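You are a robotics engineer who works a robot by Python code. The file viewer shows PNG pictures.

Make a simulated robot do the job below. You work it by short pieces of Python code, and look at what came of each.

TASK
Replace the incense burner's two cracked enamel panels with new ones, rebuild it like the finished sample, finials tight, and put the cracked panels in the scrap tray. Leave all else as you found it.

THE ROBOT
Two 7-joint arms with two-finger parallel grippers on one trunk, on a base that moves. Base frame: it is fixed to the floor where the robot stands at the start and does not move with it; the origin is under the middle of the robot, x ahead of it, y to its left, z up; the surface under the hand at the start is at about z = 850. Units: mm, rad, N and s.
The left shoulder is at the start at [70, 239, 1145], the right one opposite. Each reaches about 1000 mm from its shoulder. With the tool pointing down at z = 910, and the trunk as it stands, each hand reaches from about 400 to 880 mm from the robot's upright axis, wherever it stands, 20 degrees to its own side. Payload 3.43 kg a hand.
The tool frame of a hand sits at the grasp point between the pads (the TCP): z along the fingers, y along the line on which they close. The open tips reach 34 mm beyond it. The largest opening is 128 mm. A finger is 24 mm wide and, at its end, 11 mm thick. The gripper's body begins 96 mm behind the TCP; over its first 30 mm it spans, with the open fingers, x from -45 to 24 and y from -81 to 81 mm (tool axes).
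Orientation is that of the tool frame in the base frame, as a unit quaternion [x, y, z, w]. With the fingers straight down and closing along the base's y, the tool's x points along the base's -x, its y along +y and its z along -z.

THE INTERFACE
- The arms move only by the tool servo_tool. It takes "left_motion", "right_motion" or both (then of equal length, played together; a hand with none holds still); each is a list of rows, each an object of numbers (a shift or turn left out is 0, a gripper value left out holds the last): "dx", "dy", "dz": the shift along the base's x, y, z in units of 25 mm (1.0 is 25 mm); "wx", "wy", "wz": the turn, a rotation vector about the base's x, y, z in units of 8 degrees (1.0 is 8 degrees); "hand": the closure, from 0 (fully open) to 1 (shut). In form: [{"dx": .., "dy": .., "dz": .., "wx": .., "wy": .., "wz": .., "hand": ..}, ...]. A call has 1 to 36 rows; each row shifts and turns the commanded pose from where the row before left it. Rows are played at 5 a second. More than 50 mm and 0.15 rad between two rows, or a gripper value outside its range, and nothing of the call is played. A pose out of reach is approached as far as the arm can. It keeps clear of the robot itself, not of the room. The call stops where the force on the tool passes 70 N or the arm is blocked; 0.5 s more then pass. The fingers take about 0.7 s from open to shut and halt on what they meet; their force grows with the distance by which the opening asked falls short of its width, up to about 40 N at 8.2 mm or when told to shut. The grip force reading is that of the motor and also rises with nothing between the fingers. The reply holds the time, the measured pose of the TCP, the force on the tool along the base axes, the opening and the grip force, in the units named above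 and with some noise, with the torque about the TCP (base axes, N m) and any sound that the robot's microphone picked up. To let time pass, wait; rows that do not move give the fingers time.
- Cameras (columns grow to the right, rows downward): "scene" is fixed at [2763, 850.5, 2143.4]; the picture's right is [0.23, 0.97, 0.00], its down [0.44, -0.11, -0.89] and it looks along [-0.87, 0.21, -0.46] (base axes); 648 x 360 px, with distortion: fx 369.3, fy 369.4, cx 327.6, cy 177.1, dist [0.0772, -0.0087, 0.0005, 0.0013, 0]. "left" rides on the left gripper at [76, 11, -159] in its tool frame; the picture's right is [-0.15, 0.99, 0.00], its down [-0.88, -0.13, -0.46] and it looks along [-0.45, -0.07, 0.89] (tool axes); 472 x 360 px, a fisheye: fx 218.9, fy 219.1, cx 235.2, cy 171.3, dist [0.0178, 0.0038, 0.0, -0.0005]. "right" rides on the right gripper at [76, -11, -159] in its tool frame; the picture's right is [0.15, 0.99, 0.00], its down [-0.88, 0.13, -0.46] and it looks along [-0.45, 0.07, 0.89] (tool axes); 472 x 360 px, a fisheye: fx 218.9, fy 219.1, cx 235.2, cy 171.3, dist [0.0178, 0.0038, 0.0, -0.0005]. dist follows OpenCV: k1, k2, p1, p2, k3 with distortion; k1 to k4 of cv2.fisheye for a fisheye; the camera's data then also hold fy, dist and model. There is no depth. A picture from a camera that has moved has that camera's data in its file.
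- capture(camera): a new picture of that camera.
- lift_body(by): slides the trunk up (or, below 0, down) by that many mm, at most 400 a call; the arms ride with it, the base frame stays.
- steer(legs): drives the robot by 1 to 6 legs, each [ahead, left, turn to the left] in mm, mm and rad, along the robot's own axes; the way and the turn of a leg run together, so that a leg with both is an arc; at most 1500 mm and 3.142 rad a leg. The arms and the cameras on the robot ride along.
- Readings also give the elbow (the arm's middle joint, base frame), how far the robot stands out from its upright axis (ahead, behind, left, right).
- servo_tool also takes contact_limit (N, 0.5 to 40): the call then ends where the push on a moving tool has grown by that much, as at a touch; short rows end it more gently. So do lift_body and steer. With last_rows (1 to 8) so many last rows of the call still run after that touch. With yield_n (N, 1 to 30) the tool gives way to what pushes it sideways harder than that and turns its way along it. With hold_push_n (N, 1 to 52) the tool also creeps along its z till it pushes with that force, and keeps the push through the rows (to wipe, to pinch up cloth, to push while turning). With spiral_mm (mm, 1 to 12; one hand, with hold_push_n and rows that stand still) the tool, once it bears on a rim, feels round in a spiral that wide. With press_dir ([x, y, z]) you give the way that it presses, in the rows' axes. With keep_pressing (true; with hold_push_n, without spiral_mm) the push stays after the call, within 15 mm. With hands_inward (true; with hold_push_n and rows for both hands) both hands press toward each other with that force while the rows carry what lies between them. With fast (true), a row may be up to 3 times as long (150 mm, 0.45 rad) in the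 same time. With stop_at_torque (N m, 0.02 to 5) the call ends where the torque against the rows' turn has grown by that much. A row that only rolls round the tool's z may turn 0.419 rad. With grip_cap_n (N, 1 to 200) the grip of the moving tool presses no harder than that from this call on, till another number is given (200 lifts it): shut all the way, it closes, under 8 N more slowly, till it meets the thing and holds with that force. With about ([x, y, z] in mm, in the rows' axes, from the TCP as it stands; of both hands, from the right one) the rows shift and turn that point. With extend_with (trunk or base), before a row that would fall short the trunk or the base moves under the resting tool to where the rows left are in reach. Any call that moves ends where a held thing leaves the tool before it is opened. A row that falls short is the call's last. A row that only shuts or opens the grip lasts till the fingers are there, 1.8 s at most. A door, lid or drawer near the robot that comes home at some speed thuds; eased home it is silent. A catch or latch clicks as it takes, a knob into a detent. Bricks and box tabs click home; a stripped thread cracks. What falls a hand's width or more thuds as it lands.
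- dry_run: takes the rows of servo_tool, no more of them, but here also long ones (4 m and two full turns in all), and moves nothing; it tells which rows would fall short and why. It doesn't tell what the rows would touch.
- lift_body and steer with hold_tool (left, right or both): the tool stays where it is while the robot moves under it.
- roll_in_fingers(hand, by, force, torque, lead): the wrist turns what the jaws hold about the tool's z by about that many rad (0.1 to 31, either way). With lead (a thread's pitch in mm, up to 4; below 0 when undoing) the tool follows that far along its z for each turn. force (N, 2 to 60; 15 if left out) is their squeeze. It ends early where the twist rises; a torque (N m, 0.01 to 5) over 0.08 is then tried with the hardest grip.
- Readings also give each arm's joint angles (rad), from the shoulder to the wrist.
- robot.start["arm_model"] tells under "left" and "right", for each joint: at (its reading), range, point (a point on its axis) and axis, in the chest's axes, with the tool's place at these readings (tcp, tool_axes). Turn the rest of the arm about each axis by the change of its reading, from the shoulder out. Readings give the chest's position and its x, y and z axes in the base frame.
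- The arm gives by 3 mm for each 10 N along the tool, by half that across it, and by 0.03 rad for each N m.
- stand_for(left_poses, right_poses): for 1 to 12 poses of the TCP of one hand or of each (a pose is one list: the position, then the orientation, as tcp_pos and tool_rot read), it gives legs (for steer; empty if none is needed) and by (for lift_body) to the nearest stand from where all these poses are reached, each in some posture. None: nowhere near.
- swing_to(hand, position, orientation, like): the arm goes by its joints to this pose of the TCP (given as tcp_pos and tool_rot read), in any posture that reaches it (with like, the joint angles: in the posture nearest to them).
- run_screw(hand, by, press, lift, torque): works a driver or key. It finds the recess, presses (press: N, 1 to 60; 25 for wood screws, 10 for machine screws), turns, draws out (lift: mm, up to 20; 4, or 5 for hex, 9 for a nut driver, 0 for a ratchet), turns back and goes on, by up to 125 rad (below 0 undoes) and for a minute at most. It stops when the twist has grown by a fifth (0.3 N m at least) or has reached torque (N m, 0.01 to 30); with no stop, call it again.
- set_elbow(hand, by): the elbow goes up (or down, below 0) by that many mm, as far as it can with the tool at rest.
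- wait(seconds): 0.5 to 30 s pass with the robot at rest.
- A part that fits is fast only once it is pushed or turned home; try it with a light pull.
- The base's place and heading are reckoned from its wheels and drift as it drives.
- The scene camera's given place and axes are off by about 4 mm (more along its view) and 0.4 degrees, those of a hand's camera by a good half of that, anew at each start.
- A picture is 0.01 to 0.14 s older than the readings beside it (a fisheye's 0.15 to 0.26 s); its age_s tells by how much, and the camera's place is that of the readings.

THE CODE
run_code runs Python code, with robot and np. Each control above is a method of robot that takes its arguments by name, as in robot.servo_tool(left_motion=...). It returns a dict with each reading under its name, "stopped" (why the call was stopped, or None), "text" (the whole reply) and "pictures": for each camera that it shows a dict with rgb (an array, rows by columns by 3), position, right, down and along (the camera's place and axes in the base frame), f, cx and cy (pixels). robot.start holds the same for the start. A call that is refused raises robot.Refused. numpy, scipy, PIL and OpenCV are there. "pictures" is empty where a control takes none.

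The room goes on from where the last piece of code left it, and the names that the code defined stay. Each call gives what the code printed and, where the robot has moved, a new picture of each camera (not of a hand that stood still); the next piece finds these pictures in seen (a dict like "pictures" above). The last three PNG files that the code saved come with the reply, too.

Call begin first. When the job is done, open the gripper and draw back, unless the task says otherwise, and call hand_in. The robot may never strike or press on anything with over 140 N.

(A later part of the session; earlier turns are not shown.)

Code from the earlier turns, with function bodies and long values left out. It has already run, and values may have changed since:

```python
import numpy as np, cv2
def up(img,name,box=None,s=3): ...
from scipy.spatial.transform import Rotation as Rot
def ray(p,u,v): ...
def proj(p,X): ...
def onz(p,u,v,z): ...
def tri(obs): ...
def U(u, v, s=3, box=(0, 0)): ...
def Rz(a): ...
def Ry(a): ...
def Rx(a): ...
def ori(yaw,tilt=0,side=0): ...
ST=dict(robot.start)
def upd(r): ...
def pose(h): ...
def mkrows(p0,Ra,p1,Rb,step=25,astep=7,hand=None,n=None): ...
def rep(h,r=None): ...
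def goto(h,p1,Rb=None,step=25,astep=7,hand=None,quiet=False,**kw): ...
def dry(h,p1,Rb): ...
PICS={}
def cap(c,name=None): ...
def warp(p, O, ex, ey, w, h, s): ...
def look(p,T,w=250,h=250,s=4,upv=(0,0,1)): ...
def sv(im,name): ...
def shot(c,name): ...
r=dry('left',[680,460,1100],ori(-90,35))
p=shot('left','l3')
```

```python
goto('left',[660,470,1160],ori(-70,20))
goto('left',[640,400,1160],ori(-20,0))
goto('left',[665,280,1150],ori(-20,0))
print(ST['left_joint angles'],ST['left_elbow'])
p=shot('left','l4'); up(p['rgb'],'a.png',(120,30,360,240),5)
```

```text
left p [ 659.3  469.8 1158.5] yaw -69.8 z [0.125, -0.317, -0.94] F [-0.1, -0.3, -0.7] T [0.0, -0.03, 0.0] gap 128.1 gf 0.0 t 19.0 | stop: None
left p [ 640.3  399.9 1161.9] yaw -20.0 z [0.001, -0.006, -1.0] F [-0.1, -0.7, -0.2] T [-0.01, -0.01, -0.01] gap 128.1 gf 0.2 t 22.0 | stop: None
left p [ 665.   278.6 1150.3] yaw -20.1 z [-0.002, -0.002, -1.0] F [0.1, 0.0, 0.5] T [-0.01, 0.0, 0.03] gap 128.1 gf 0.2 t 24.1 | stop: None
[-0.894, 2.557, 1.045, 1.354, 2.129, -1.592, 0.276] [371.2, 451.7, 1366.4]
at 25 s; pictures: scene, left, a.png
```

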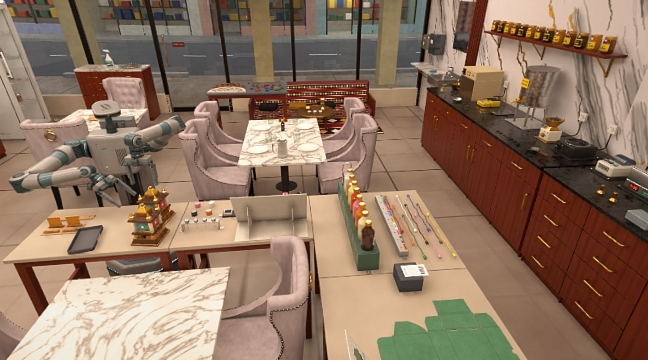

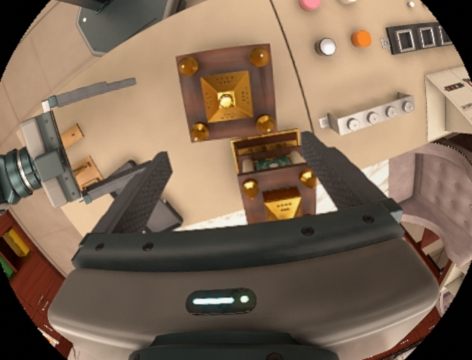

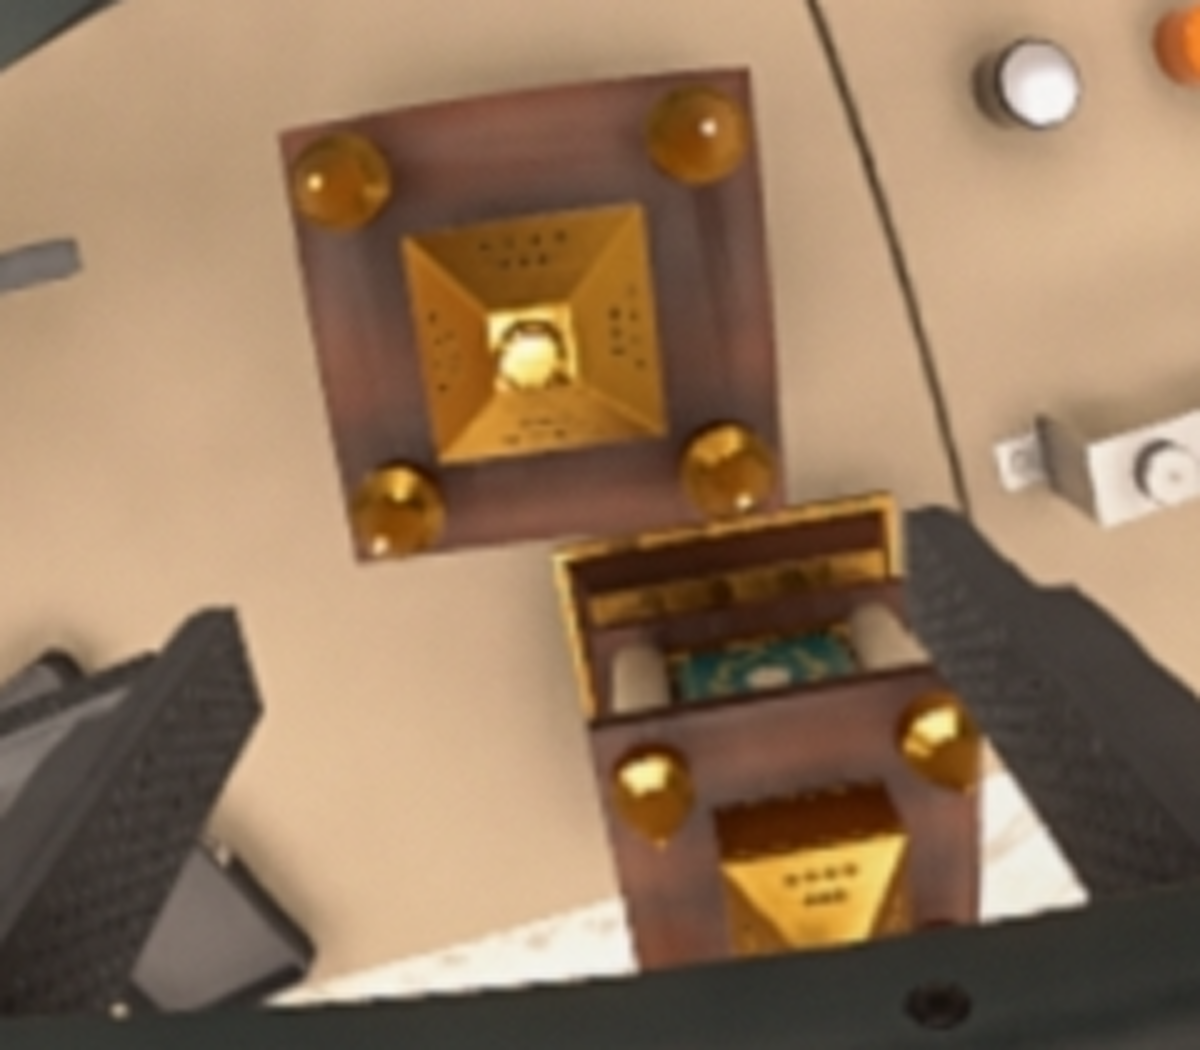

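```python
def LK(name,T,w,h,s):
    p=PICS[name]; d=np.asarray(T,float)-p['position'];d/=np.linalg.norm(d)
    ex=np.cross(d,(0,0,1));ex/=np.linalg.norm(ex);ey=np.cross(ex,d)
    def f(u,v):
        X=np.asarray(T,float)+((u+.5)/s-w/2)*ex+(h/2-(v+.5)/s)*ey
        q=proj(p,X); return (p,q[0],q[1])
    return f
def UP(name,box,s):
    return lambda u,v:(PICS[name],*U(u,v,s,box))
l3=LK('l3',[720,293,950],480,280,3); l2=LK('l2',[680,293,950],400,300,3); l4=UP('l4',(120,30),5); r2=LK('r2',[680,280,950],450,280,3); l1=LK('l1',[620,293,950],400,280,3)
for n,o in dict(tmm=[l3(1225,100),l2(940,378),l4(315,182),r2(288,115)],tmp=[l3(1213,200),l2(560,405),l4(708,127),r2(365,105)],tpp=[l3(858,150),l2(523,200),l4(742,502)],tpm=[l3(935,68),l2(838,180),l4(380,545),r2(643,100)],
  knob=[l3(1072,18),l4(530,358)],rmm=[l2(1003,545),l4(279,133),r2(218,305),l1(858,320)],rmp=[l2(508,598),l4(749,67),l1(362,327)],rpp=[l3(778,313),l2(467,308),l4(787,507)],rpm=[l4(357,563),r2(725,285)],
  bmm=[l1(853,795),r2(232,838)],bmp=[l1(370,806),l3(1172,838)],fmm=[l1(818,583),r2(268,598)],dome_mp=[l2(622,382),l4(641,203),l3(1145,205)],dome_mm=[l2(847,365),l4(402,237),r2(380,160)],dome_pp=[l2(592,265),l4(667,435),l3(933,178)]).items():
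    print(n,*tri(o))
```

```text
tmm [ 564.2  265.4 1048.9] [array([ 0.3, -0.2]), array([-0.2,  1.5]), array([ 0.8, -0.2]), array([ 1.3, -0.7])]
tmp [ 597.6  349.8 1049.4] [array([ 0.7, -0.1]), array([-0.4,  0.7]), array([0.9, 0.1]), array([ 1. , -0.2])]
tpp [ 681.8  315.9 1050.3] [array([-0.2, -0.2]), array([-0.4,  0.1]), array([0.5, 0.2])]
tpm [ 648.2  232.2 1051.2] [array([-0.1,  0.6]), array([-0. ,  0.8]), array([0.5, 0.1]), array([ 0.8, -1.7])]
knob [ 622.1  290.4 1080. ] [array([0.2, 0. ]), array([-0.1, -0.3])]
rmm [ 542.1  254.6 1004.9] [array([-0.3,  0.4]), array([0.6, 0.5]), array([ 1.1, -0.3]), array([0.4, 0.2])]
rmp [ 587.1  371.9 1004.6] [array([ 0.3, -0.2]), array([-0.2,  0. ]), array([-0.2,  0.2])]
rpp [ 703.1  326.7 1005.6] [array([-0.2, -0.4]), array([-0.1,  0.4]), array([ 0. , -0.1])]
rpm [ 659.   208.1 1008.7] [array([0.1, 1.1]), array([ 1.3, -0.2])]
bmm [527.2 248.7 855. ] [array([1.2, 1.1]), array([ 1.3, -0.9])]
bmp [579.6 386.  854.6] [array([-0.3,  0.5]), array([-0.3, -0.4])]
fmm [545.7 255.4 923. ] [array([0.6, 0.8]), array([ 0.7, -0.6])]
dome_mp [ 606.1  328.2 1040.2] [array([-0.4, -0.3]), array([ 0.6, -0.3]), array([0.5, 0.3])]
dome_mm [ 587.5  273.5 1037.9] [array([-0.3, -0. ]), array([0.8, 1.4]), array([1.2, 0.2])]
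dome_pp [ 659.6  306.7 1038.9] [array([-0.1,  0.4]), array([ 0. , -0.6]), array([ 0.3, -0.3])]
at 25 s; pictures: none, as the robot has not moved
```

```python
goto('right',[560,0,1100],ori(50,20))
goto('right',[480,-210,1010],ori(5,25))
p=shot('right','r3'); sv(look(p,[570,-210,880],300,220,4),'a.png')
goto('right',[420,-480,1150],ori(0,0))
print(ST['right_joint angles'],ST['right_elbow'])
for pos,yaw in [([570,-260,900],-82),([483,-292,880],-45),([483,-292,880],-90),([770,-55,900],-82),([770,-55,900],-20),([583,307,1000],-111.6),([607,250,1000],-21.6),([500,50,900],-21.6)]:
    print(pos,yaw,end=' '); dry('left',pos,ori(yaw))
```

```text
right p [ 559.3   -1.1 1100.4] yaw 50.1 z [0.218, 0.263, -0.94] F [0.5, 0.0, -0.8] T [-0.01, 0.01, 0.02] gap 128.0 gf 0.1 t 26.6 | stop: None
right p [ 478.3 -208.4 1010.3] yaw 4.8 z [0.423, 0.035, -0.906] F [0.0, 0.5, 0.1] T [0.01, 0.01, 0.0] gap 128.0 gf 0.0 t 30.0 | stop: None
right p [ 421.4 -481.8 1149. ] yaw 0.3 z [-0.0, 0.002, -1.0] F [-0.4, -0.6, -0.2] T [0.01, 0.01, -0.01] gap 128.0 gf 0.1 t 34.3 | stop: None
[2.307, 1.344, -1.726, 1.963, -1.183, 2.014, -2.452] [168.6, -651.1, 1232.3]
[570, -260, 900] -82 left hand would fall short: row 2, 3, 4, 5, 6, 7, 8, 9, 10, 11, 12, 13, 14 (row 2: joint 1, 2 at its end (1 is at the shoulder); short by 11.0 mm and 0.017 rad; another posture of the arm reaches the last pose; with extend_with the robot looks for a place from which the rows are in reach)
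[483, -292, 880] -45 left hand would fall short: row 3, 4, 5, 6, 7, 8, 9, 10, 11, 12, 13, 14, 15 (row 3: joint 1, 2 at its end (1 is at the shoulder); short by 35.0 mm and 0.017 rad; another posture of the arm reaches the last pose; with extend_with the robot looks for a place from which the rows are in reach)
[483, -292, 880] -90 left hand would fall short: row 3, 4, 5, 6, 7, 8, 9, 10, 11, 12, 13, 14, 15 (row 3: joint 1, 2 at its end (1 is at the shoulder); short by 35.0 mm and 0.07 rad; another posture of the arm reaches the last pose; with extend_with the robot looks for a place from which the rows are in reach)
[770, -55, 900] -82 left hand would fall short: row 2, 3, 4, 5, 6, 7, 8, 9, 10 (row 2: joint 1, 2 at its end (1 is at the shoulder); short by 33.0 mm and 0.087 rad; another posture of the arm reaches the last pose; with extend_with the robot looks for a place from which the rows are in reach)
[770, -55, 900] -20 left hand would fall short: row 2, 3, 4, 5, 6, 7, 8, 9, 10 (row 2: joint 1, 2 at its end (1 is at the shoulder); short by 33.0 mm and 0.0 rad; another posture of the arm reaches the last pose; with extend_with the robot looks for a place from which the rows are in reach)
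[583, 307, 1000] -111.6 every row is in reach
[607, 250, 1000] -21.6 every row is in reach
[500, 50, 900] -21.6 left hand would fall short: row 6, 7, 8, 9 (row 6: joint 1, 2 at its end (1 is at the shoulder); short by 29.0 mm and 0.0 rad; another posture of the arm reaches the last pose; with extend_with the robot looks for a place from which the rows are in reach)
at 34 s; pictures: scene, right, a.png
```

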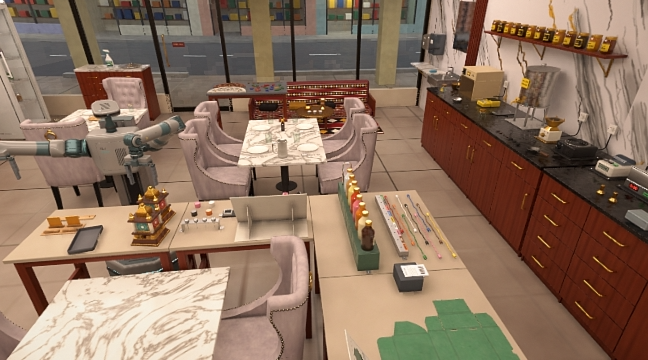

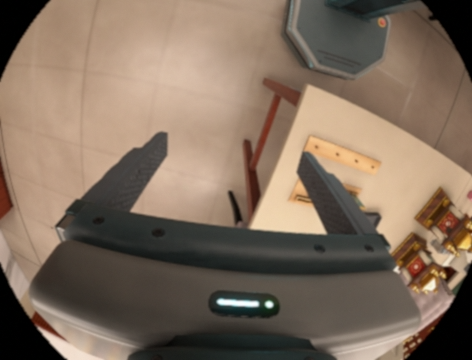

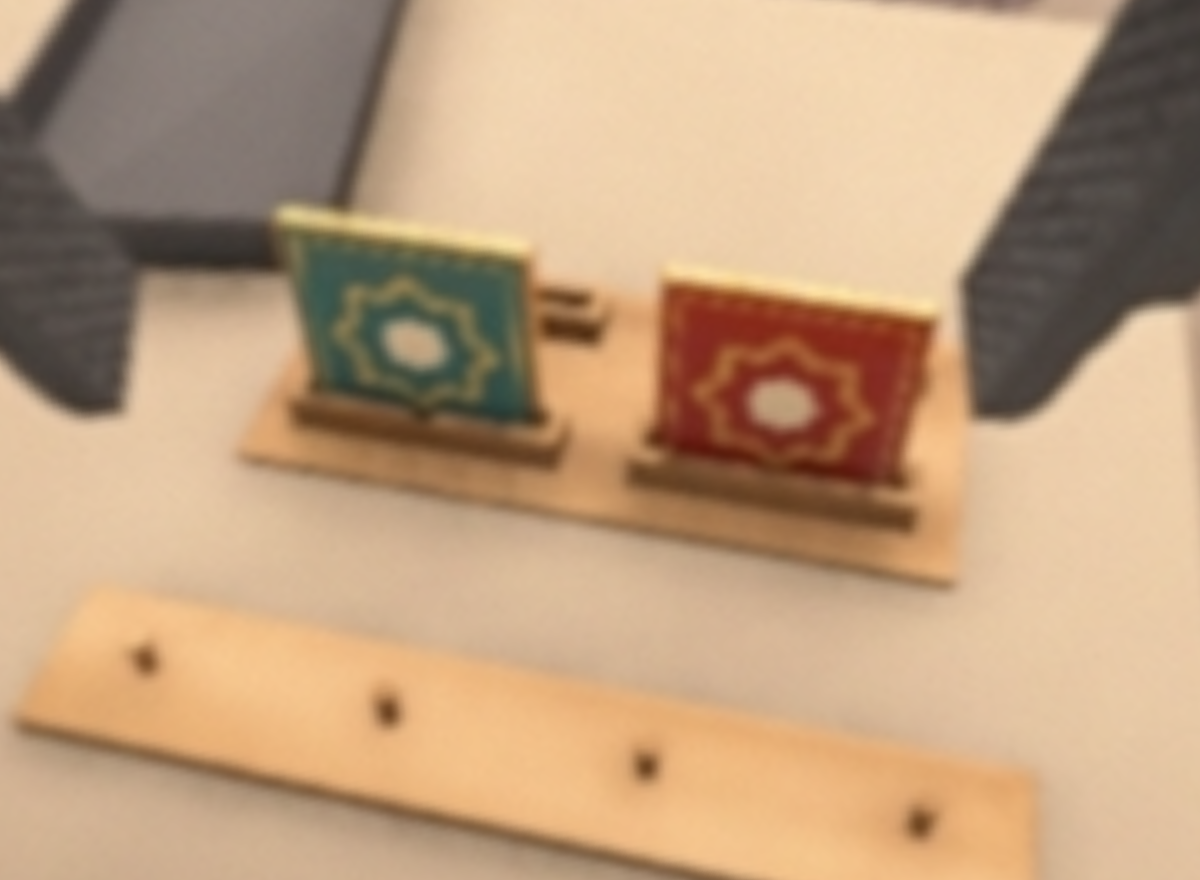

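```python
goto('left',[580,330,1190],ori(-20,0))
r=upd(robot.steer(legs=[[0,250,0]])); print(r['text'])
```

```text
left p [ 580.4  332.5 1188.1] yaw -20.1 z [0.0, 0.002, -1.0] F [0.4, -0.5, 0.6] T [-0.01, -0.03, 0.0] gap 128.1 gf 0.1 t 36.7 | stop: None
t: 38.4
left_tcp_pos: [583.6, 588.7, 1187.3]
left_tool_rot: [0.178, 0.984, -0.001, 0.001]
left_contact_force: [-0.7, 0.7, -0.5]
left_wrist_torque: [-0.07, 0.0, -0.01]
left_finger_gap: 128.1
left_gripper_force: 0.2
left_joint angles: [-0.742, 2.36, 1.054, 1.588, 2.124, -1.677, 0.335]
left_elbow: [306.8, 773.2, 1373.6]
right_tcp_pos: [417.9, -223.8, 1150.2]
right_tool_rot: [0.002, 1.0, -0.003, -0.001]
right_contact_force: [-0.6, -0.9, 0.2]
right_wrist_torque: [-0.08, -0.01, -0.01]
right_finger_gap: 128.0
right_gripper_force: 0.1
right_joint angles: [2.309, 1.339, -1.724, 1.957, -1.18, 2.021, -2.45]
right_elbow: [166.3, -394.0, 1229.2]
trunk travel left (down, up): [-626.0, 314.0]
robot x, y, heading: [2.2, 255.0, -0.012]
stands out: [635.0, 299.0, 613.0, 719.0]
chest position: [4.2, 259.4, 1144.3]
chest axes: [[1.0, -0.0071, -0.0031], [0.0071, 1.0, -0.0043], [0.0031, 0.0043, 1.0]]
at 38 s; pictures: scene, right, left
```

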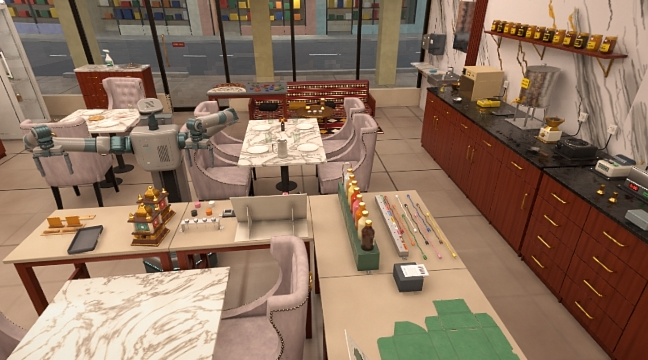

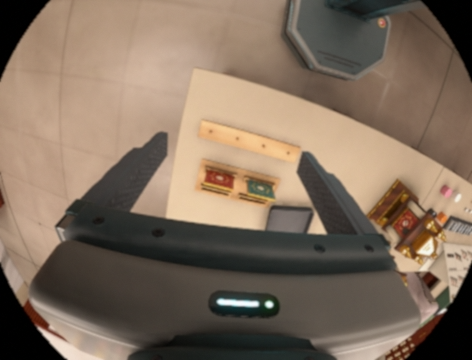

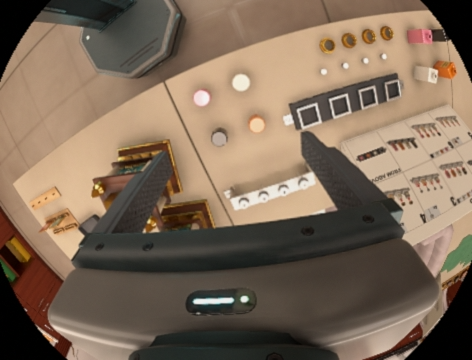

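```python
def shotp(c,name):
    r=upd(robot.wait(seconds=0.6)); p=cap(c,name); p['tcp'],p['R']=pose(c); return p
ims=[]
for i,(pos,yaw) in enumerate([([540,-200,990],8),([545,-225,990],-60),([510,-225,990],-120),([480,-200,990],-172)]):
    r=dry('right',pos,ori(yaw))
    if 'every row' not in r['text']: break
    goto('right',pos,ori(yaw)); print(ST['right_joint angles'])
    p=shotp('right','c%d'%i); ims.append(warp(p,[550,-205,858],[0,-1,0],[1,0,0],280,240,2.5))
sv(np.vstack([np.hstack(ims[:2]),np.hstack((ims+ims)[2:4])]),'a.png')
```

```text
every row is in reach
right p [ 540.  -205.6  989.5] yaw 8.0 z [0.004, 0.004, -1.0] F [-0.3, 0.4, -0.3] T [0.01, 0.0, 0.01] gap 128.0 gf 0.1 t 41.4 | stop: None
[1.943, 1.197, -1.836, 1.836, -1.424, 1.609, -2.665]
every row is in reach
right p [ 544.9 -226.   991. ] yaw -60.0 z [-0.002, 0.004, -1.0] F [0.0, 0.2, -0.4] T [0.01, 0.02, 0.01] gap 128.0 gf 0.0 t 44.6 | stop: None
[2.004, 1.197, -1.906, 1.777, -1.403, 1.606, -1.545]
every row is in reach
right p [ 511.4 -224.6  989.9] yaw -120.0 z [0.0, 0.0, -1.0] F [0.2, -0.3, -1.0] T [-0.03, 0.01, -0.01] gap 128.0 gf 0.0 t 47.5 | stop: None
[2.056, 1.267, -1.946, 1.895, -1.414, 1.607, -0.45]
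every row is in reach
right p [ 479.2 -199.4  988.7] yaw -172.0 z [-0.002, -0.002, -1.0] F [-0.2, -0.4, -0.1] T [0.01, -0.02, 0.0] gap 128.0 gf 0.1 t 50.2 | stop: None
[2.096, 1.297, -1.963, 2.026, -1.4, 1.614, 0.56]
at 51 s; pictures: scene, right, left, a.png
```

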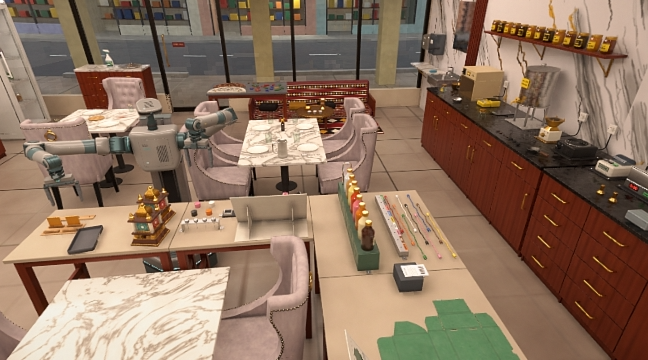

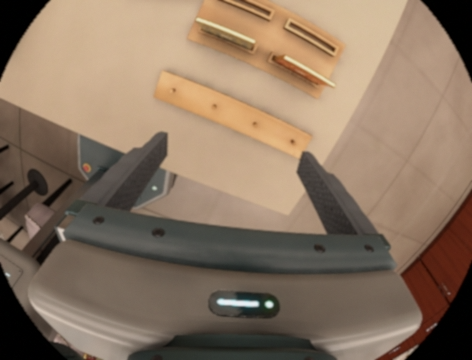

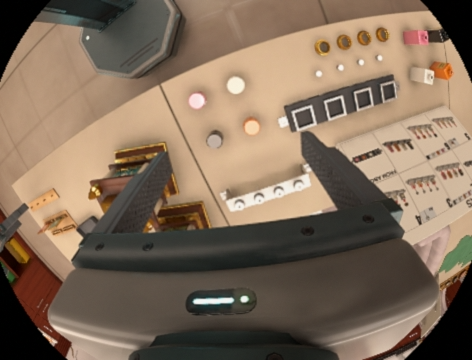

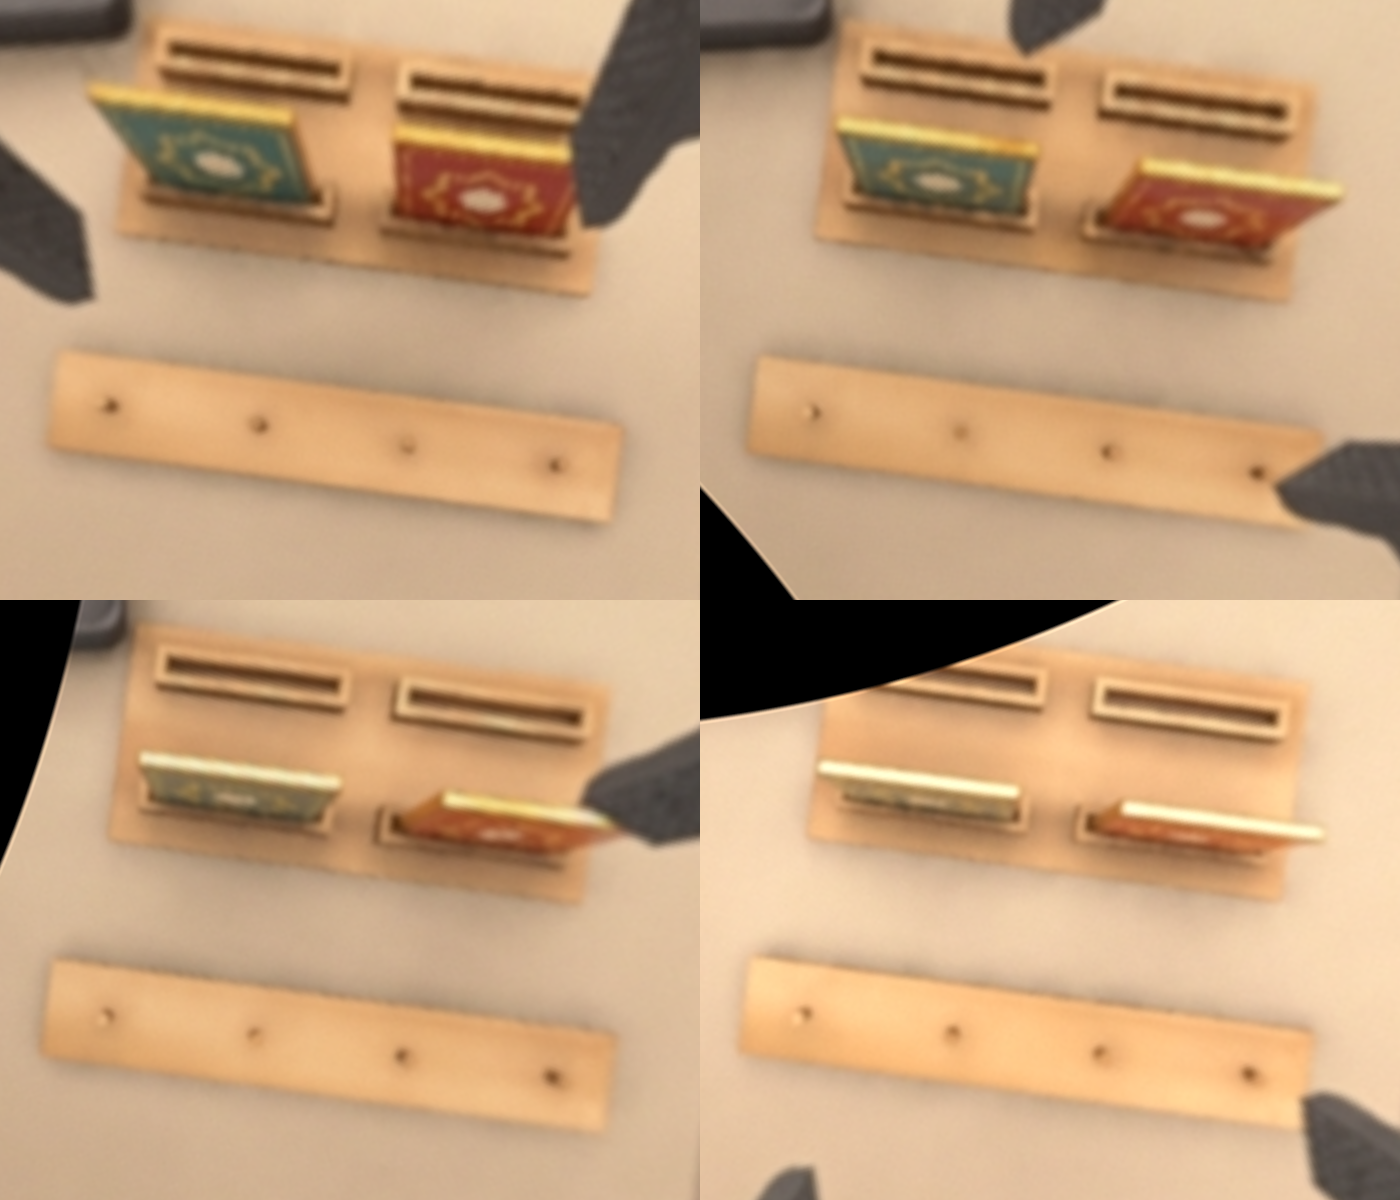

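```python
goto('right',[520,-100,1140],ori(-110))
ims=[]
for i,(pos,yaw) in enumerate([([612,255,1128],-111.6),([585,290,1128],-175),([655,270,1128],-21.6),([640,325,1128],50)]):
    r=dry('right',pos,ori(yaw))
    if 'every row' not in r['text']: continue
    goto('right',pos,ori(yaw)); print(ST['right_joint angles'],ST['right_elbow'])
    p=shotp('right','d%d'%i); ims.append(warp(p,[623,291,1005],[0,-1,0],[1,0,0],200,200,3.5))
sv(np.vstack([np.hstack(ims[:2]),np.hstack((ims+ims)[2:4])]),'a.png')
```

```text
right p [ 521.1  -98.5 1140.7] yaw -110.1 z [-0.005, -0.003, -1.0] F [-0.1, 0.0, 0.8] T [0.04, -0.02, -0.01] gap 128.0 gf 0.0 t 53.1 | stop: None
every row is in reach
right p [ 610.   254.6 1129.3] yaw -111.2 z [0.006, -0.001, -1.0] F [0.0, 0.7, -0.4] T [-0.02, 0.01, -0.02] gap 128.0 gf 0.1 t 57.5 | stop: None
[2.061, 0.211, -1.724, 1.422, -1.103, 1.595, -0.026] [445.6, -44.8, 1340.5]
every row is in reach
right p [ 586.6  289.1 1126.8] yaw -175.4 z [0.002, 0.004, -1.0] F [-0.6, -0.1, 0.1] T [0.01, 0.03, 0.02] gap 128.0 gf 0.1 t 60.6 | stop: None
[2.192, 0.129, -1.897, 1.447, -0.932, 1.447, 1.086] [421.7, -14.6, 1384.9]
every row is in reach
right p [ 656.2  269.4 1127.2] yaw -21.6 z [-0.0, -0.002, -1.0] F [0.3, -0.6, -0.5] T [-0.01, -0.06, 0.01] gap 128.0 gf 0.1 t 66.1 | stop: None
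[1.932, 0.126, -1.566, 1.194, -1.255, 1.747, -1.676] [466.8, -10.4, 1298.4]
every row is in reach
right p [ 638.9  324.7 1128.1] yaw 49.8 z [-0.008, 0.003, -1.0] F [0.2, 0.5, -0.7] T [0.01, -0.01, 0.04] gap 128.0 gf 0.0 t 69.6 | stop: None
[1.885, 0.019, -1.456, 1.14, -1.325, 1.803, -2.85] [476.6, 35.8, 1279.3]
at 70 s; pictures: scene, right, a.png
```

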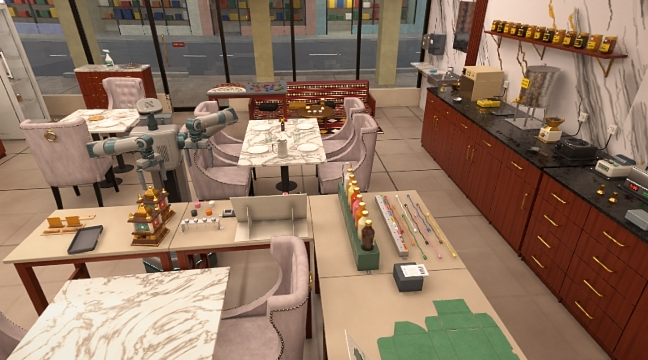

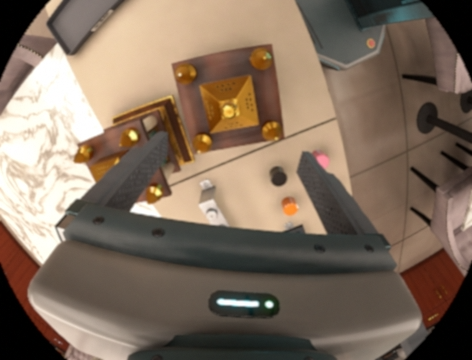

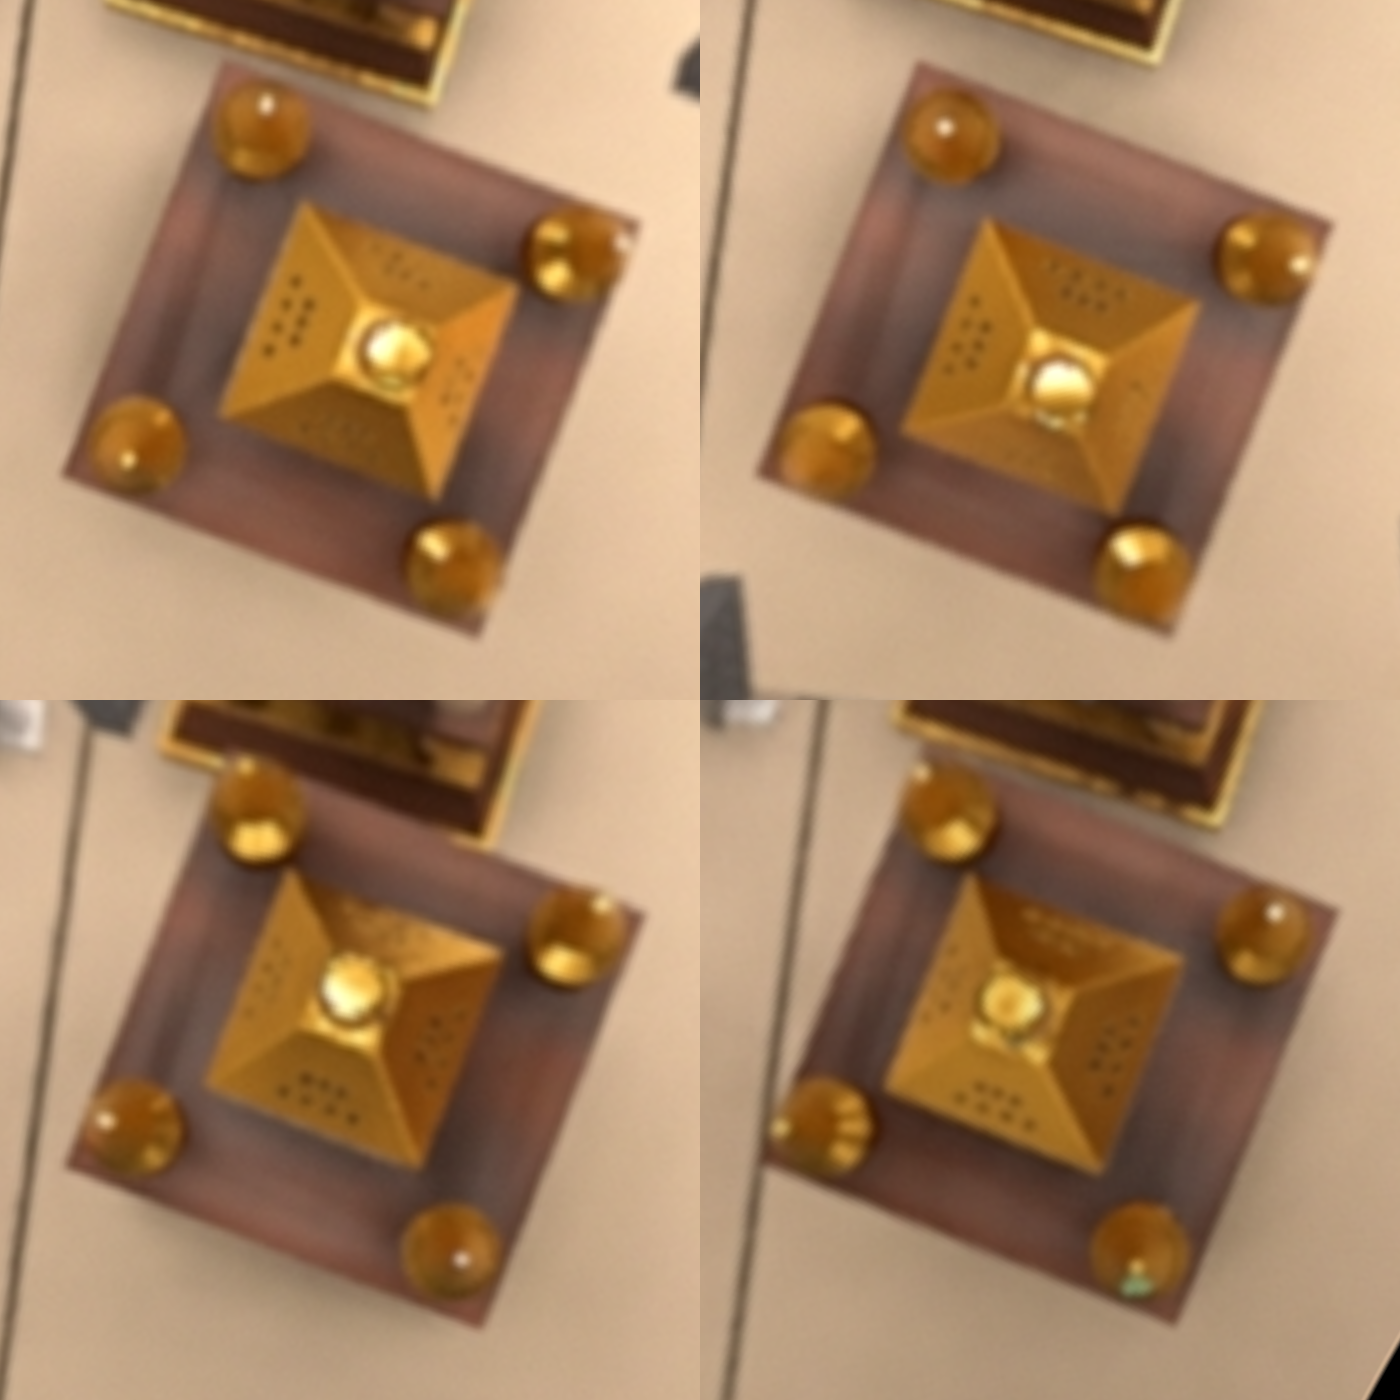

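```python
from scipy.optimize import least_squares
def WP(name,O,w,h,s,ex=(0,-1,0),ey=(1,0,0),p=None):
    p=PICS[name] if p is None else p
    def f(u,v):
        X=np.asarray(O,float)+((u+.5)/s-w/2)*np.array(ex)+(h/2-(v+.5)/s)*np.array(ey)
        q=proj(p,X); return (p,q[0],q[1])
    return f
picks={
'c0':dict(sTL=(61,350),sTR=(624,426),sBR=(611,521),sBL=(48,446),kBL=(117,233),kBR=(590,295),gL=(90,94),gR=(293,119),rL=(396,134),e1=(166,47),e2=(340,70),e3=(411,80)),
'c1':dict(sTL=(61,355),sBL=(48,452),kBL=(115,238),kBR=(589,300),kTR=(616,90),gL=(138,127),gR=(337,151),rL=(442,165),rR=(642,191),e1=(173,56),e2=(343,79),e3=(415,88),e4=(589,112)),
'c2':dict(sTL=(53,357),sTR=(617,434),sBR=(604,530),sBL=(41,454),kBL=(110,238),kBR=(581,302),kTR=(611,87),gL=(140,160),gR=(340,184),rL=(444,200),e1=(167,64),e2=(338,87),e3=(410,96),e4=(583,120)),
'c3':dict(sTL=(53,356),sTR=(613,430),sBL=(39,451),kBL=(108,235),kBR=(581,299),kTR=(609,86),gL=(119,167),gR=(319,193),rL=(422,208),rR=(624,234),e3=(406,94),e4=(578,117)),
'd0':dict(Rpp=(222,58),Rpm=(642,221),Rmm=(479,638),Rmp=(61,474),Tpp=(267,103),Tpm=(624,242),Tmp=(128,459),Dpp=(303,200),Dpm=(520,286),Dmm=(436,502),Dmp=(218,414),K=(396,349)),
'd1':dict(Rpp=(218,60),Rpm=(636,222),Rmm=(472,638),Rmp=(54,474),Tpp=(245,127),Tpm=(599,264),Dpp=(287,215),Dpm=(502,302),Dmm=(417,517),Dmp=(201,431),K=(361,385)),
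'd2':dict(Rpm=(647,213),Rmm=(482,630),Rmp=(65,467),Tpp=(230,63),Tpm=(601,203),Tmm=(461,558),Tmp=(105,420),Dpp=(290,166),Dpm=(504,252),Dmm=(419,470),Dmp=(203,384),K=(352,286)),
'd3':dict(Rpm=(641,210),Rmm=(476,627),Rmp=(60,462),Tpp=(220,71),Tpm=(575,212),Tmp=(79,428),Tmm=(437,567),Dpp=(270,171),Dpm=(487,259),Dmm=(402,476),Dmp=(183,388),K=(312,300))}
OBS=[]
for n,d in picks.items():
    f=WP(n,[550,-205,858],280,240,2.5) if n[0]=='c' else WP(n,[623,291,1005],200,200,3.5)
    for k,uv in d.items(): OBS.append((n,k,*f(*uv)[1:]))
def corr(p,c):
    M=np.stack([p['right'],p['down'],p['along']],1)
    M2=M@Rot.from_rotvec(np.radians(c[3:6])).as_matrix()
    q=dict(p); q['position']=p['position']+M@c[:3]; q['right'],q['down'],q['along']=M2.T; return q
def bundle(OBS,zprior={}):
    keys=sorted({o[1] for o in OBS})
    X0=np.array([tri([(PICS[n],u,v) for n,k,u,v in OBS if k==kk])[0] for kk in keys])
    def res(x):
        c=x[:6];X=dict(zip(keys,x[6:].reshape(-1,3)));C={n:corr(PICS[n],c) for n in {o[0] for o in OBS}}
        r=[(proj(C[n],X[k])-[u,v])/0.4 for n,k,u,v in OBS]
        r.append(c[:3]/2.5);r.append(c[3:]/0.25)
        r.append([(X[k][2]-z)/s for k,(z,s) in zprior.items()])
        return np.concatenate(r)
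    s=least_squares(res,np.r_[np.zeros(6),X0.ravel()])
    print('cam',np.round(s.x[:6],2).tolist(),'rms px',0.4*np.sqrt(np.mean(s.fun[:2*len(OBS)]**2)))
    cov=np.linalg.inv(s.jac.T@s.jac); print('sd',np.round(np.sqrt(np.diag(cov))[:6],2).tolist())
    e=0.4*s.fun[:2*len(OBS)].reshape(-1,2)
    for n in sorted({o[0] for o in OBS}): print(n,np.round(e[[o[0]==n for o in OBS]].mean(0),2).tolist(),end='; ')
    print()
    return s.x[:6],dict(zip(keys,s.x[6:].reshape(-1,3)))
CR,XP=bundle(OBS,{'Rpp':(1005,2),'Rmm':(1005,2),'Rmp':(1005,2),'Rpm':(1005,2)})
for k,v in XP.items(): print(k,v)
```

```text
cam [0.76, -0.02, 2.44, 0.33, 0.39, -0.51] rms px 0.2888057841671345
sd [0.39, 1.0, 1.64, 0.14, 0.11, 0.19]
c0 [0.2, -0.1]; c1 [0.02, -0.21]; c2 [0.29, 0.24]; c3 [-0.03, -0.04]; d0 [-0.19, 0.07]; d1 [-0.08, -0.19]; d2 [-0.25, 0.01]; d3 [0.0, 0.16]; 
Dmm [ 587.5  274.2 1039.5]
Dmp [ 608.5  328.3 1040.2]
Dpm [ 641.3  254.  1040.7]
Dpp [ 662.2  307.5 1040.5]
K [ 625.9  291.1 1076.2]
Rmm [ 543.3  254.3 1005.4]
Rmp [ 588.4  372.9 1005. ]
Rpm [ 661.6  209.1 1005.4]
Rpp [ 706.5  328.1 1005.5]
Tmm [ 566.5  264.8 1050.9]
Tmp [ 598.5  349.8 1050.7]
Tpm [ 651.1  232.9 1050.6]
Tpp [ 682.7  318.1 1052.7]
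e1 [ 642.4 -132.1  865.5]
e2 [ 635.1 -198.6  863.2]
e3 [ 631.6 -226.5  863.8]
e4 [ 623.2 -293.9  863.3]
gL [ 591.8 -128.6  922.7]
gR [ 584.9 -190.4  922.2]
kBL [ 576.3 -107.8  850.1]
kBR [ 552.4 -299.9  852. ]
kTR [ 642.1 -315.1  842.4]
rL [ 580.3 -222.3  923.2]
rR [ 572.8 -283.3  925. ]
sBL [488.8 -82.1 854. ]
sBR [ 461.  -308.9  853.3]
sTL [527.6 -86.9 853.9]
sTR [ 499.5 -313.9  852.4]
at 70 s; pictures: none, as the robot has not moved
```

```python
def refresh():
    return upd(robot.wait(seconds=0.5))
def fine(h,p1,Rb=None,tol=0.35,n=3,quiet=False,**kw):
    for i in range(n):
        p0,Ra=pose(h)
        if Rb is None: Rb=Ra
        e=np.linalg.norm(np.asarray(p1)-p0); a=np.degrees(Rot.from_matrix(Rb@Ra.T).magnitude())
        if e<tol and a<0.2: break
        rows=mkrows(p0,Ra,p1,Rb,10,4)+[{}]
        r=upd(robot.servo_tool(**{h+'_motion':rows},**kw))
        if r['stopped']: break
    if not quiet: rep(h)
def gap(h,g,**kw):
    r=upd(robot.servo_tool(**{h+'_motion':[{'hand':float(np.clip(1-g/128,0,1))},{},{}]},**kw)); rep(h); return r
def rel(h,d,n=None,step=10,tail=0,**kw):
    p0,Ra=pose(h); rows=mkrows(p0,Ra,p0+np.array(d,float),Ra,step,7,n=n)+[{}]*tail
    r=upd(robot.servo_tool(**{h+'_motion':rows},**kw)); rep(h); return r
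refresh()
r=dry('left',[530,480,1030],ori(-60,40))
if 'every row' in r['text']: goto('left',[530,480,1030],ori(-60,40)); print(ST['left_joint angles'])
goto('right',[560,60,1140],ori(-21),hand=1.0)
goto('right',[540,50,910],ori(-21))
fine('right',[540,50,900],ori(-21))
r=rel('right',[0,0,-25],step=1.5,contact_limit=3); print(r['text'])
refresh(); rep('right')
rel('right',[0,0,30])
```

```text
every row is in reach
left p [ 530.4  478.4 1030.7] yaw -59.8 z [0.321, -0.558, -0.766] F [0.6, 0.0, 0.4] T [0.0, -0.01, 0.03] gap 128.1 gf 0.0 t 73.5 | stop: None
[-0.878, 2.0, 0.935, 2.241, 1.833, -0.716, -0.068]
right p [ 558.8   58.7 1140.8] yaw -20.6 z [0.001, -0.006, -1.0] F [0.2, 0.6, 0.1] T [-0.04, -0.02, 0.04] gap 0.2 gf 29.3 t 76.5 | stop: None
right p [538.4  51.4 910.1] yaw -21.3 z [-0.002, 0.002, -1.0] F [0.0, -0.4, -0.1] T [0.03, 0.03, -0.04] gap 0.2 gf 28.9 t 79.2 | stop: None
right p [541.   50.2 899.5] yaw -21.3 z [-0.004, 0.003, -1.0] F [-0.6, 0.3, -0.2] T [0.0, -0.01, 0.03] gap 0.2 gf 28.8 t 81.3 | stop: None
right p [539.3  49.6 886.4] yaw -21.3 z [-0.004, 0.003, -1.0] F [-0.5, 0.2, 0.0] T [0.02, 0.01, -0.03] gap 0.2 gf 29.5 t 84.5 | stop: stopped in row 14 (right hand): the force on the tool changed by as much as was asked; the commanded pose now lies on the row's line, as far along as the tool got
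t: 84.5
left_tcp_pos: [530.2, 478.2, 1031.0]
left_tool_rot: [0.469, 0.814, -0.172, 0.296]
left_contact_force: [-0.3, 1.0, -0.5]
left_wrist_torque: [0.02, 0.01, -0.02]
left_finger_gap: 128.1
left_gripper_force: 0.1
left_joint angles: [-0.883, 1.998, 0.934, 2.239, 1.831, -0.714, -0.072]
left_elbow: [242.0, 871.6, 1262.0]
right_tcp_pos: [539.3, 49.6, 886.4]
right_tool_rot: [0.185, 0.983, 0.001, -0.002]
right_contact_force: [-0.5, 0.2, 0.0]
right_wrist_torque: [0.02, 0.01, -0.03]
right_finger_gap: 0.2
right_gripper_force: 29.5
right_joint angles: [1.637, 0.757, -1.731, 2.018, -1.576, 1.443, -1.52]
right_elbow: [400.3, -259.6, 1165.3]
right joints allow a turn about the tool's z of: [4.538, -1.396]
trunk travel left (down, up): [-628.0, 312.0]
robot x, y, heading: [2.2, 254.7, -0.012]
stands out: [609.0, 299.0, 701.0, 583.0]
chest position: [5.3, 256.3, 1148.2]
chest axes: [[1.0, -0.0069, -0.0037], [0.0069, 1.0, -0.0006], [0.0037, 0.0006, 1.0]]
stopped in row 14 (right hand): the force on the tool changed by as much as was asked; the commanded pose now lies on the row's line, as far along as the tool got
right p [539.1  49.5 886.5] yaw -21.3 z [-0.004, 0.003, -1.0] F [-0.9, 0.8, -0.1] T [0.02, -0.07, -0.03] gap 0.2 gf 28.8 t 85.0 | stop: None
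right p [539.2  50.9 912.4] yaw -21.3 z [-0.004, 0.003, -1.0] F [0.5, -0.3, 0.6] T [0.0, 0.01, -0.01] gap 0.2 gf 29.8 t 86.1 | stop: None
at 86 s; pictures: scene, right, left
```

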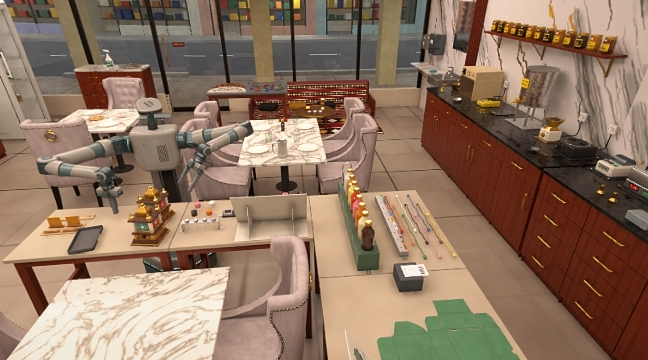

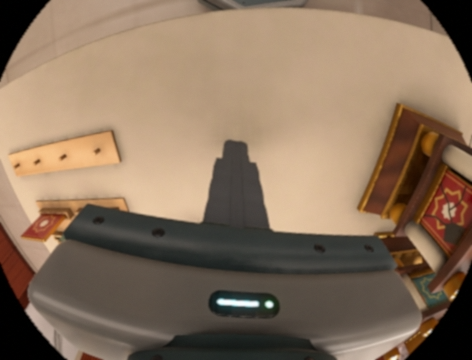

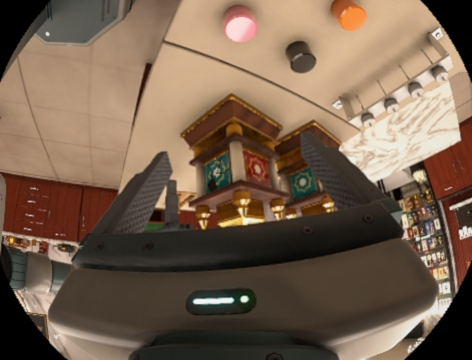

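```python
goto('right',[560,60,1080],ori(-21))
for i in range(3): refresh(); print(ST['right_tcp_pos'],ST['chest position'])
for d in [(1,0,0),(1,0,0),(-1,0,0),(-1,0,0),(0,1,0),(0,1,0),(0,-1,0),(0,-1,0),(0,0,1),(0,0,-1),(0,0,0),(0,0,0)]:
    a=np.array(ST['right_tcp_pos'])
    upd(robot.servo_tool(right_motion=[dict(dx=d[0]/25,dy=d[1]/25,dz=d[2]/25)])); b=np.array(ST['right_tcp_pos']); refresh()
    print(d,b-a,np.array(ST['right_tcp_pos'])-a,ST['t'])
```

```text
right p [ 561.8   59.5 1082. ] yaw -20.7 z [-0.004, -0.001, -1.0] F [-0.5, 0.6, 0.1] T [-0.04, 0.02, -0.01] gap 0.2 gf 29.2 t 88.1 | stop: None
[561.9, 59.5, 1081.7] [5.2, 256.3, 1148.4]
[561.9, 59.6, 1081.6] [5.2, 256.3, 1148.4]
[561.9, 59.5, 1081.6] [5.2, 256.3, 1148.4]
(1, 0, 0) [0. 0. 0.] [0.  0.  0.1] 90.4
(1, 0, 0) [ 2.3 -1.1  1. ] [ 2.3 -1.   1. ] 91.4
(-1, 0, 0) [-0.6  0.7 -1.2] [-0.6  0.6 -1.4] 92.4
(-1, 0, 0) [-2.8  0.2 -0.7] [-2.8  0.1 -0.6] 93.4
(0, 1, 0) [0.6 0.1 0.3] [0.6 0.5 0.4] 94.7
(0, 1, 0) [-0.7  2.   1.6] [-0.8  2.1  1.7] 95.7
(0, -1, 0) [-0.5 -1.6 -1.1] [-0.5 -1.7 -0.9] 97.3
(0, -1, 0) [ 1.3 -0.8 -1.3] [ 1.4 -0.9 -1.3] 98.4
(0, 0, 1) [-0.1 -0.5  0.7] [-0.1 -0.5  0.9] 99.5
(0, 0, -1) [-0.4  0.7 -0.7] [-0.5  0.9 -0.9] 100.6
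(0, 0, 0) [0. 0. 0.] [0. 0. 0.] 101.3
(0, 0, 0) [ 0.  -0.1  0.1] [ 0.  -0.1  0.1] 102.1
at 102 s; pictures: scene, right
```

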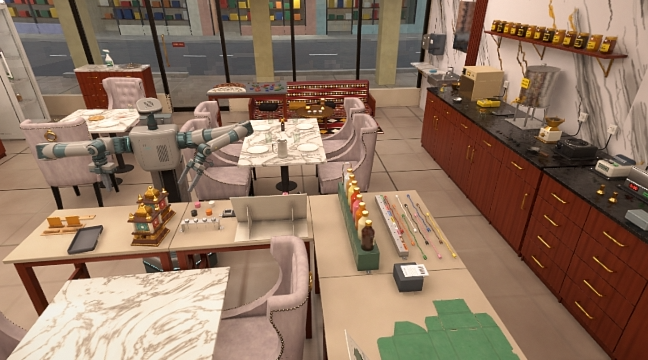

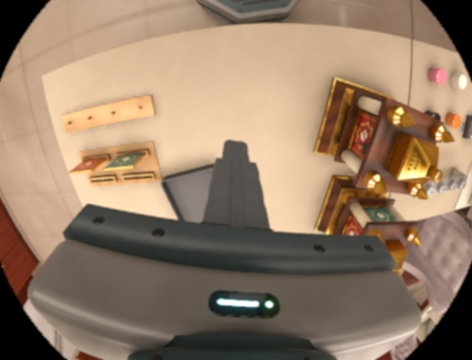

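```python
def fine(h,p1,Rb=None,tol=0.5,atol=0.35,n=10,quiet=False,gain=0.7,**kw):
    for i in range(n):
        p0,Ra=pose(h)
        if Rb is None: Rb=Ra
        d=np.asarray(p1,float)-p0; w=Rot.from_matrix(Rb@Ra.T).as_rotvec()
        e=np.linalg.norm(d); a=np.degrees(np.linalg.norm(w))
        if e<tol and a<atol: break
        g=1 if (e>3 or a>2) else gain
        rows=mkrows(p0,Ra,p0+g*d,Rot.from_rotvec(g*w).as_matrix()@Ra,10,4)+[{}]
        r=upd(robot.servo_tool(**{h+'_motion':rows},**kw))
        if r['stopped']: break
    if not quiet: print(i,end=' '); rep(h)
BC=np.array([624.9,291.1]); BY=-20.9
def B(a,b,z): return np.r_[BC+Rz(BY)[:2,:2]@[a,b],z]
goto('right',[590,150,1140],ori(BY),hand=1-84/128)
goto('right',B(0,0,1130),ori(BY))
fine('right',B(0,0,1125),ori(BY))
goto('right',B(0,0,1052),ori(BY),step=6,contact_limit=5)
fine('right',B(0,0,1050),ori(BY))
# observer a little more tilted
goto('left',[525,490,1050],ori(-60,48))
p=shotp('left','l5'); sv(look(p,B(0,0,1000),300,260,4),'a.png')
```

```text
right p [ 589.5  150.8 1141.1] yaw -20.9 z [-0.004, -0.001, -1.0] F [0.3, 0.0, 0.2] T [0.01, 0.0, -0.01] gap 83.8 gf 0.0 t 103.7 | stop: None
right p [ 625.6  291.2 1128.4] yaw -20.8 z [0.003, -0.005, -1.0] F [-0.9, -0.5, 0.4] T [0.04, 0.01, -0.02] gap 83.8 gf 0.1 t 105.5 | stop: None
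9 right p [ 626.1  291.8 1127.2] yaw -20.5 z [-0.001, -0.004, -1.0] F [0.4, -0.3, -0.4] T [0.01, 0.07, -0.01] gap 83.8 gf 0.1 t 111.5 | stop: None
right p [ 623.9  288.6 1049.6] yaw -21.0 z [0.0, 0.002, -1.0] F [-0.2, 0.1, 1.1] T [-0.01, 0.06, 0.0] gap 83.8 gf 0.0 t 115.0 | stop: None
9 right p [ 624.2  290.5 1050. ] yaw -20.9 z [0.004, -0.003, -1.0] F [-0.1, 0.4, 0.2] T [-0.02, -0.01, 0.03] gap 83.8 gf 0.0 t 121.0 | stop: None
left p [ 524.2  490.5 1049. ] yaw -60.0 z [0.373, -0.641, -0.671] F [-0.4, 0.2, 0.7] T [-0.05, 0.02, -0.01] gap 128.1 gf 0.1 t 121.9 | stop: None
at 123 s; pictures: scene, right, left, a.png
```

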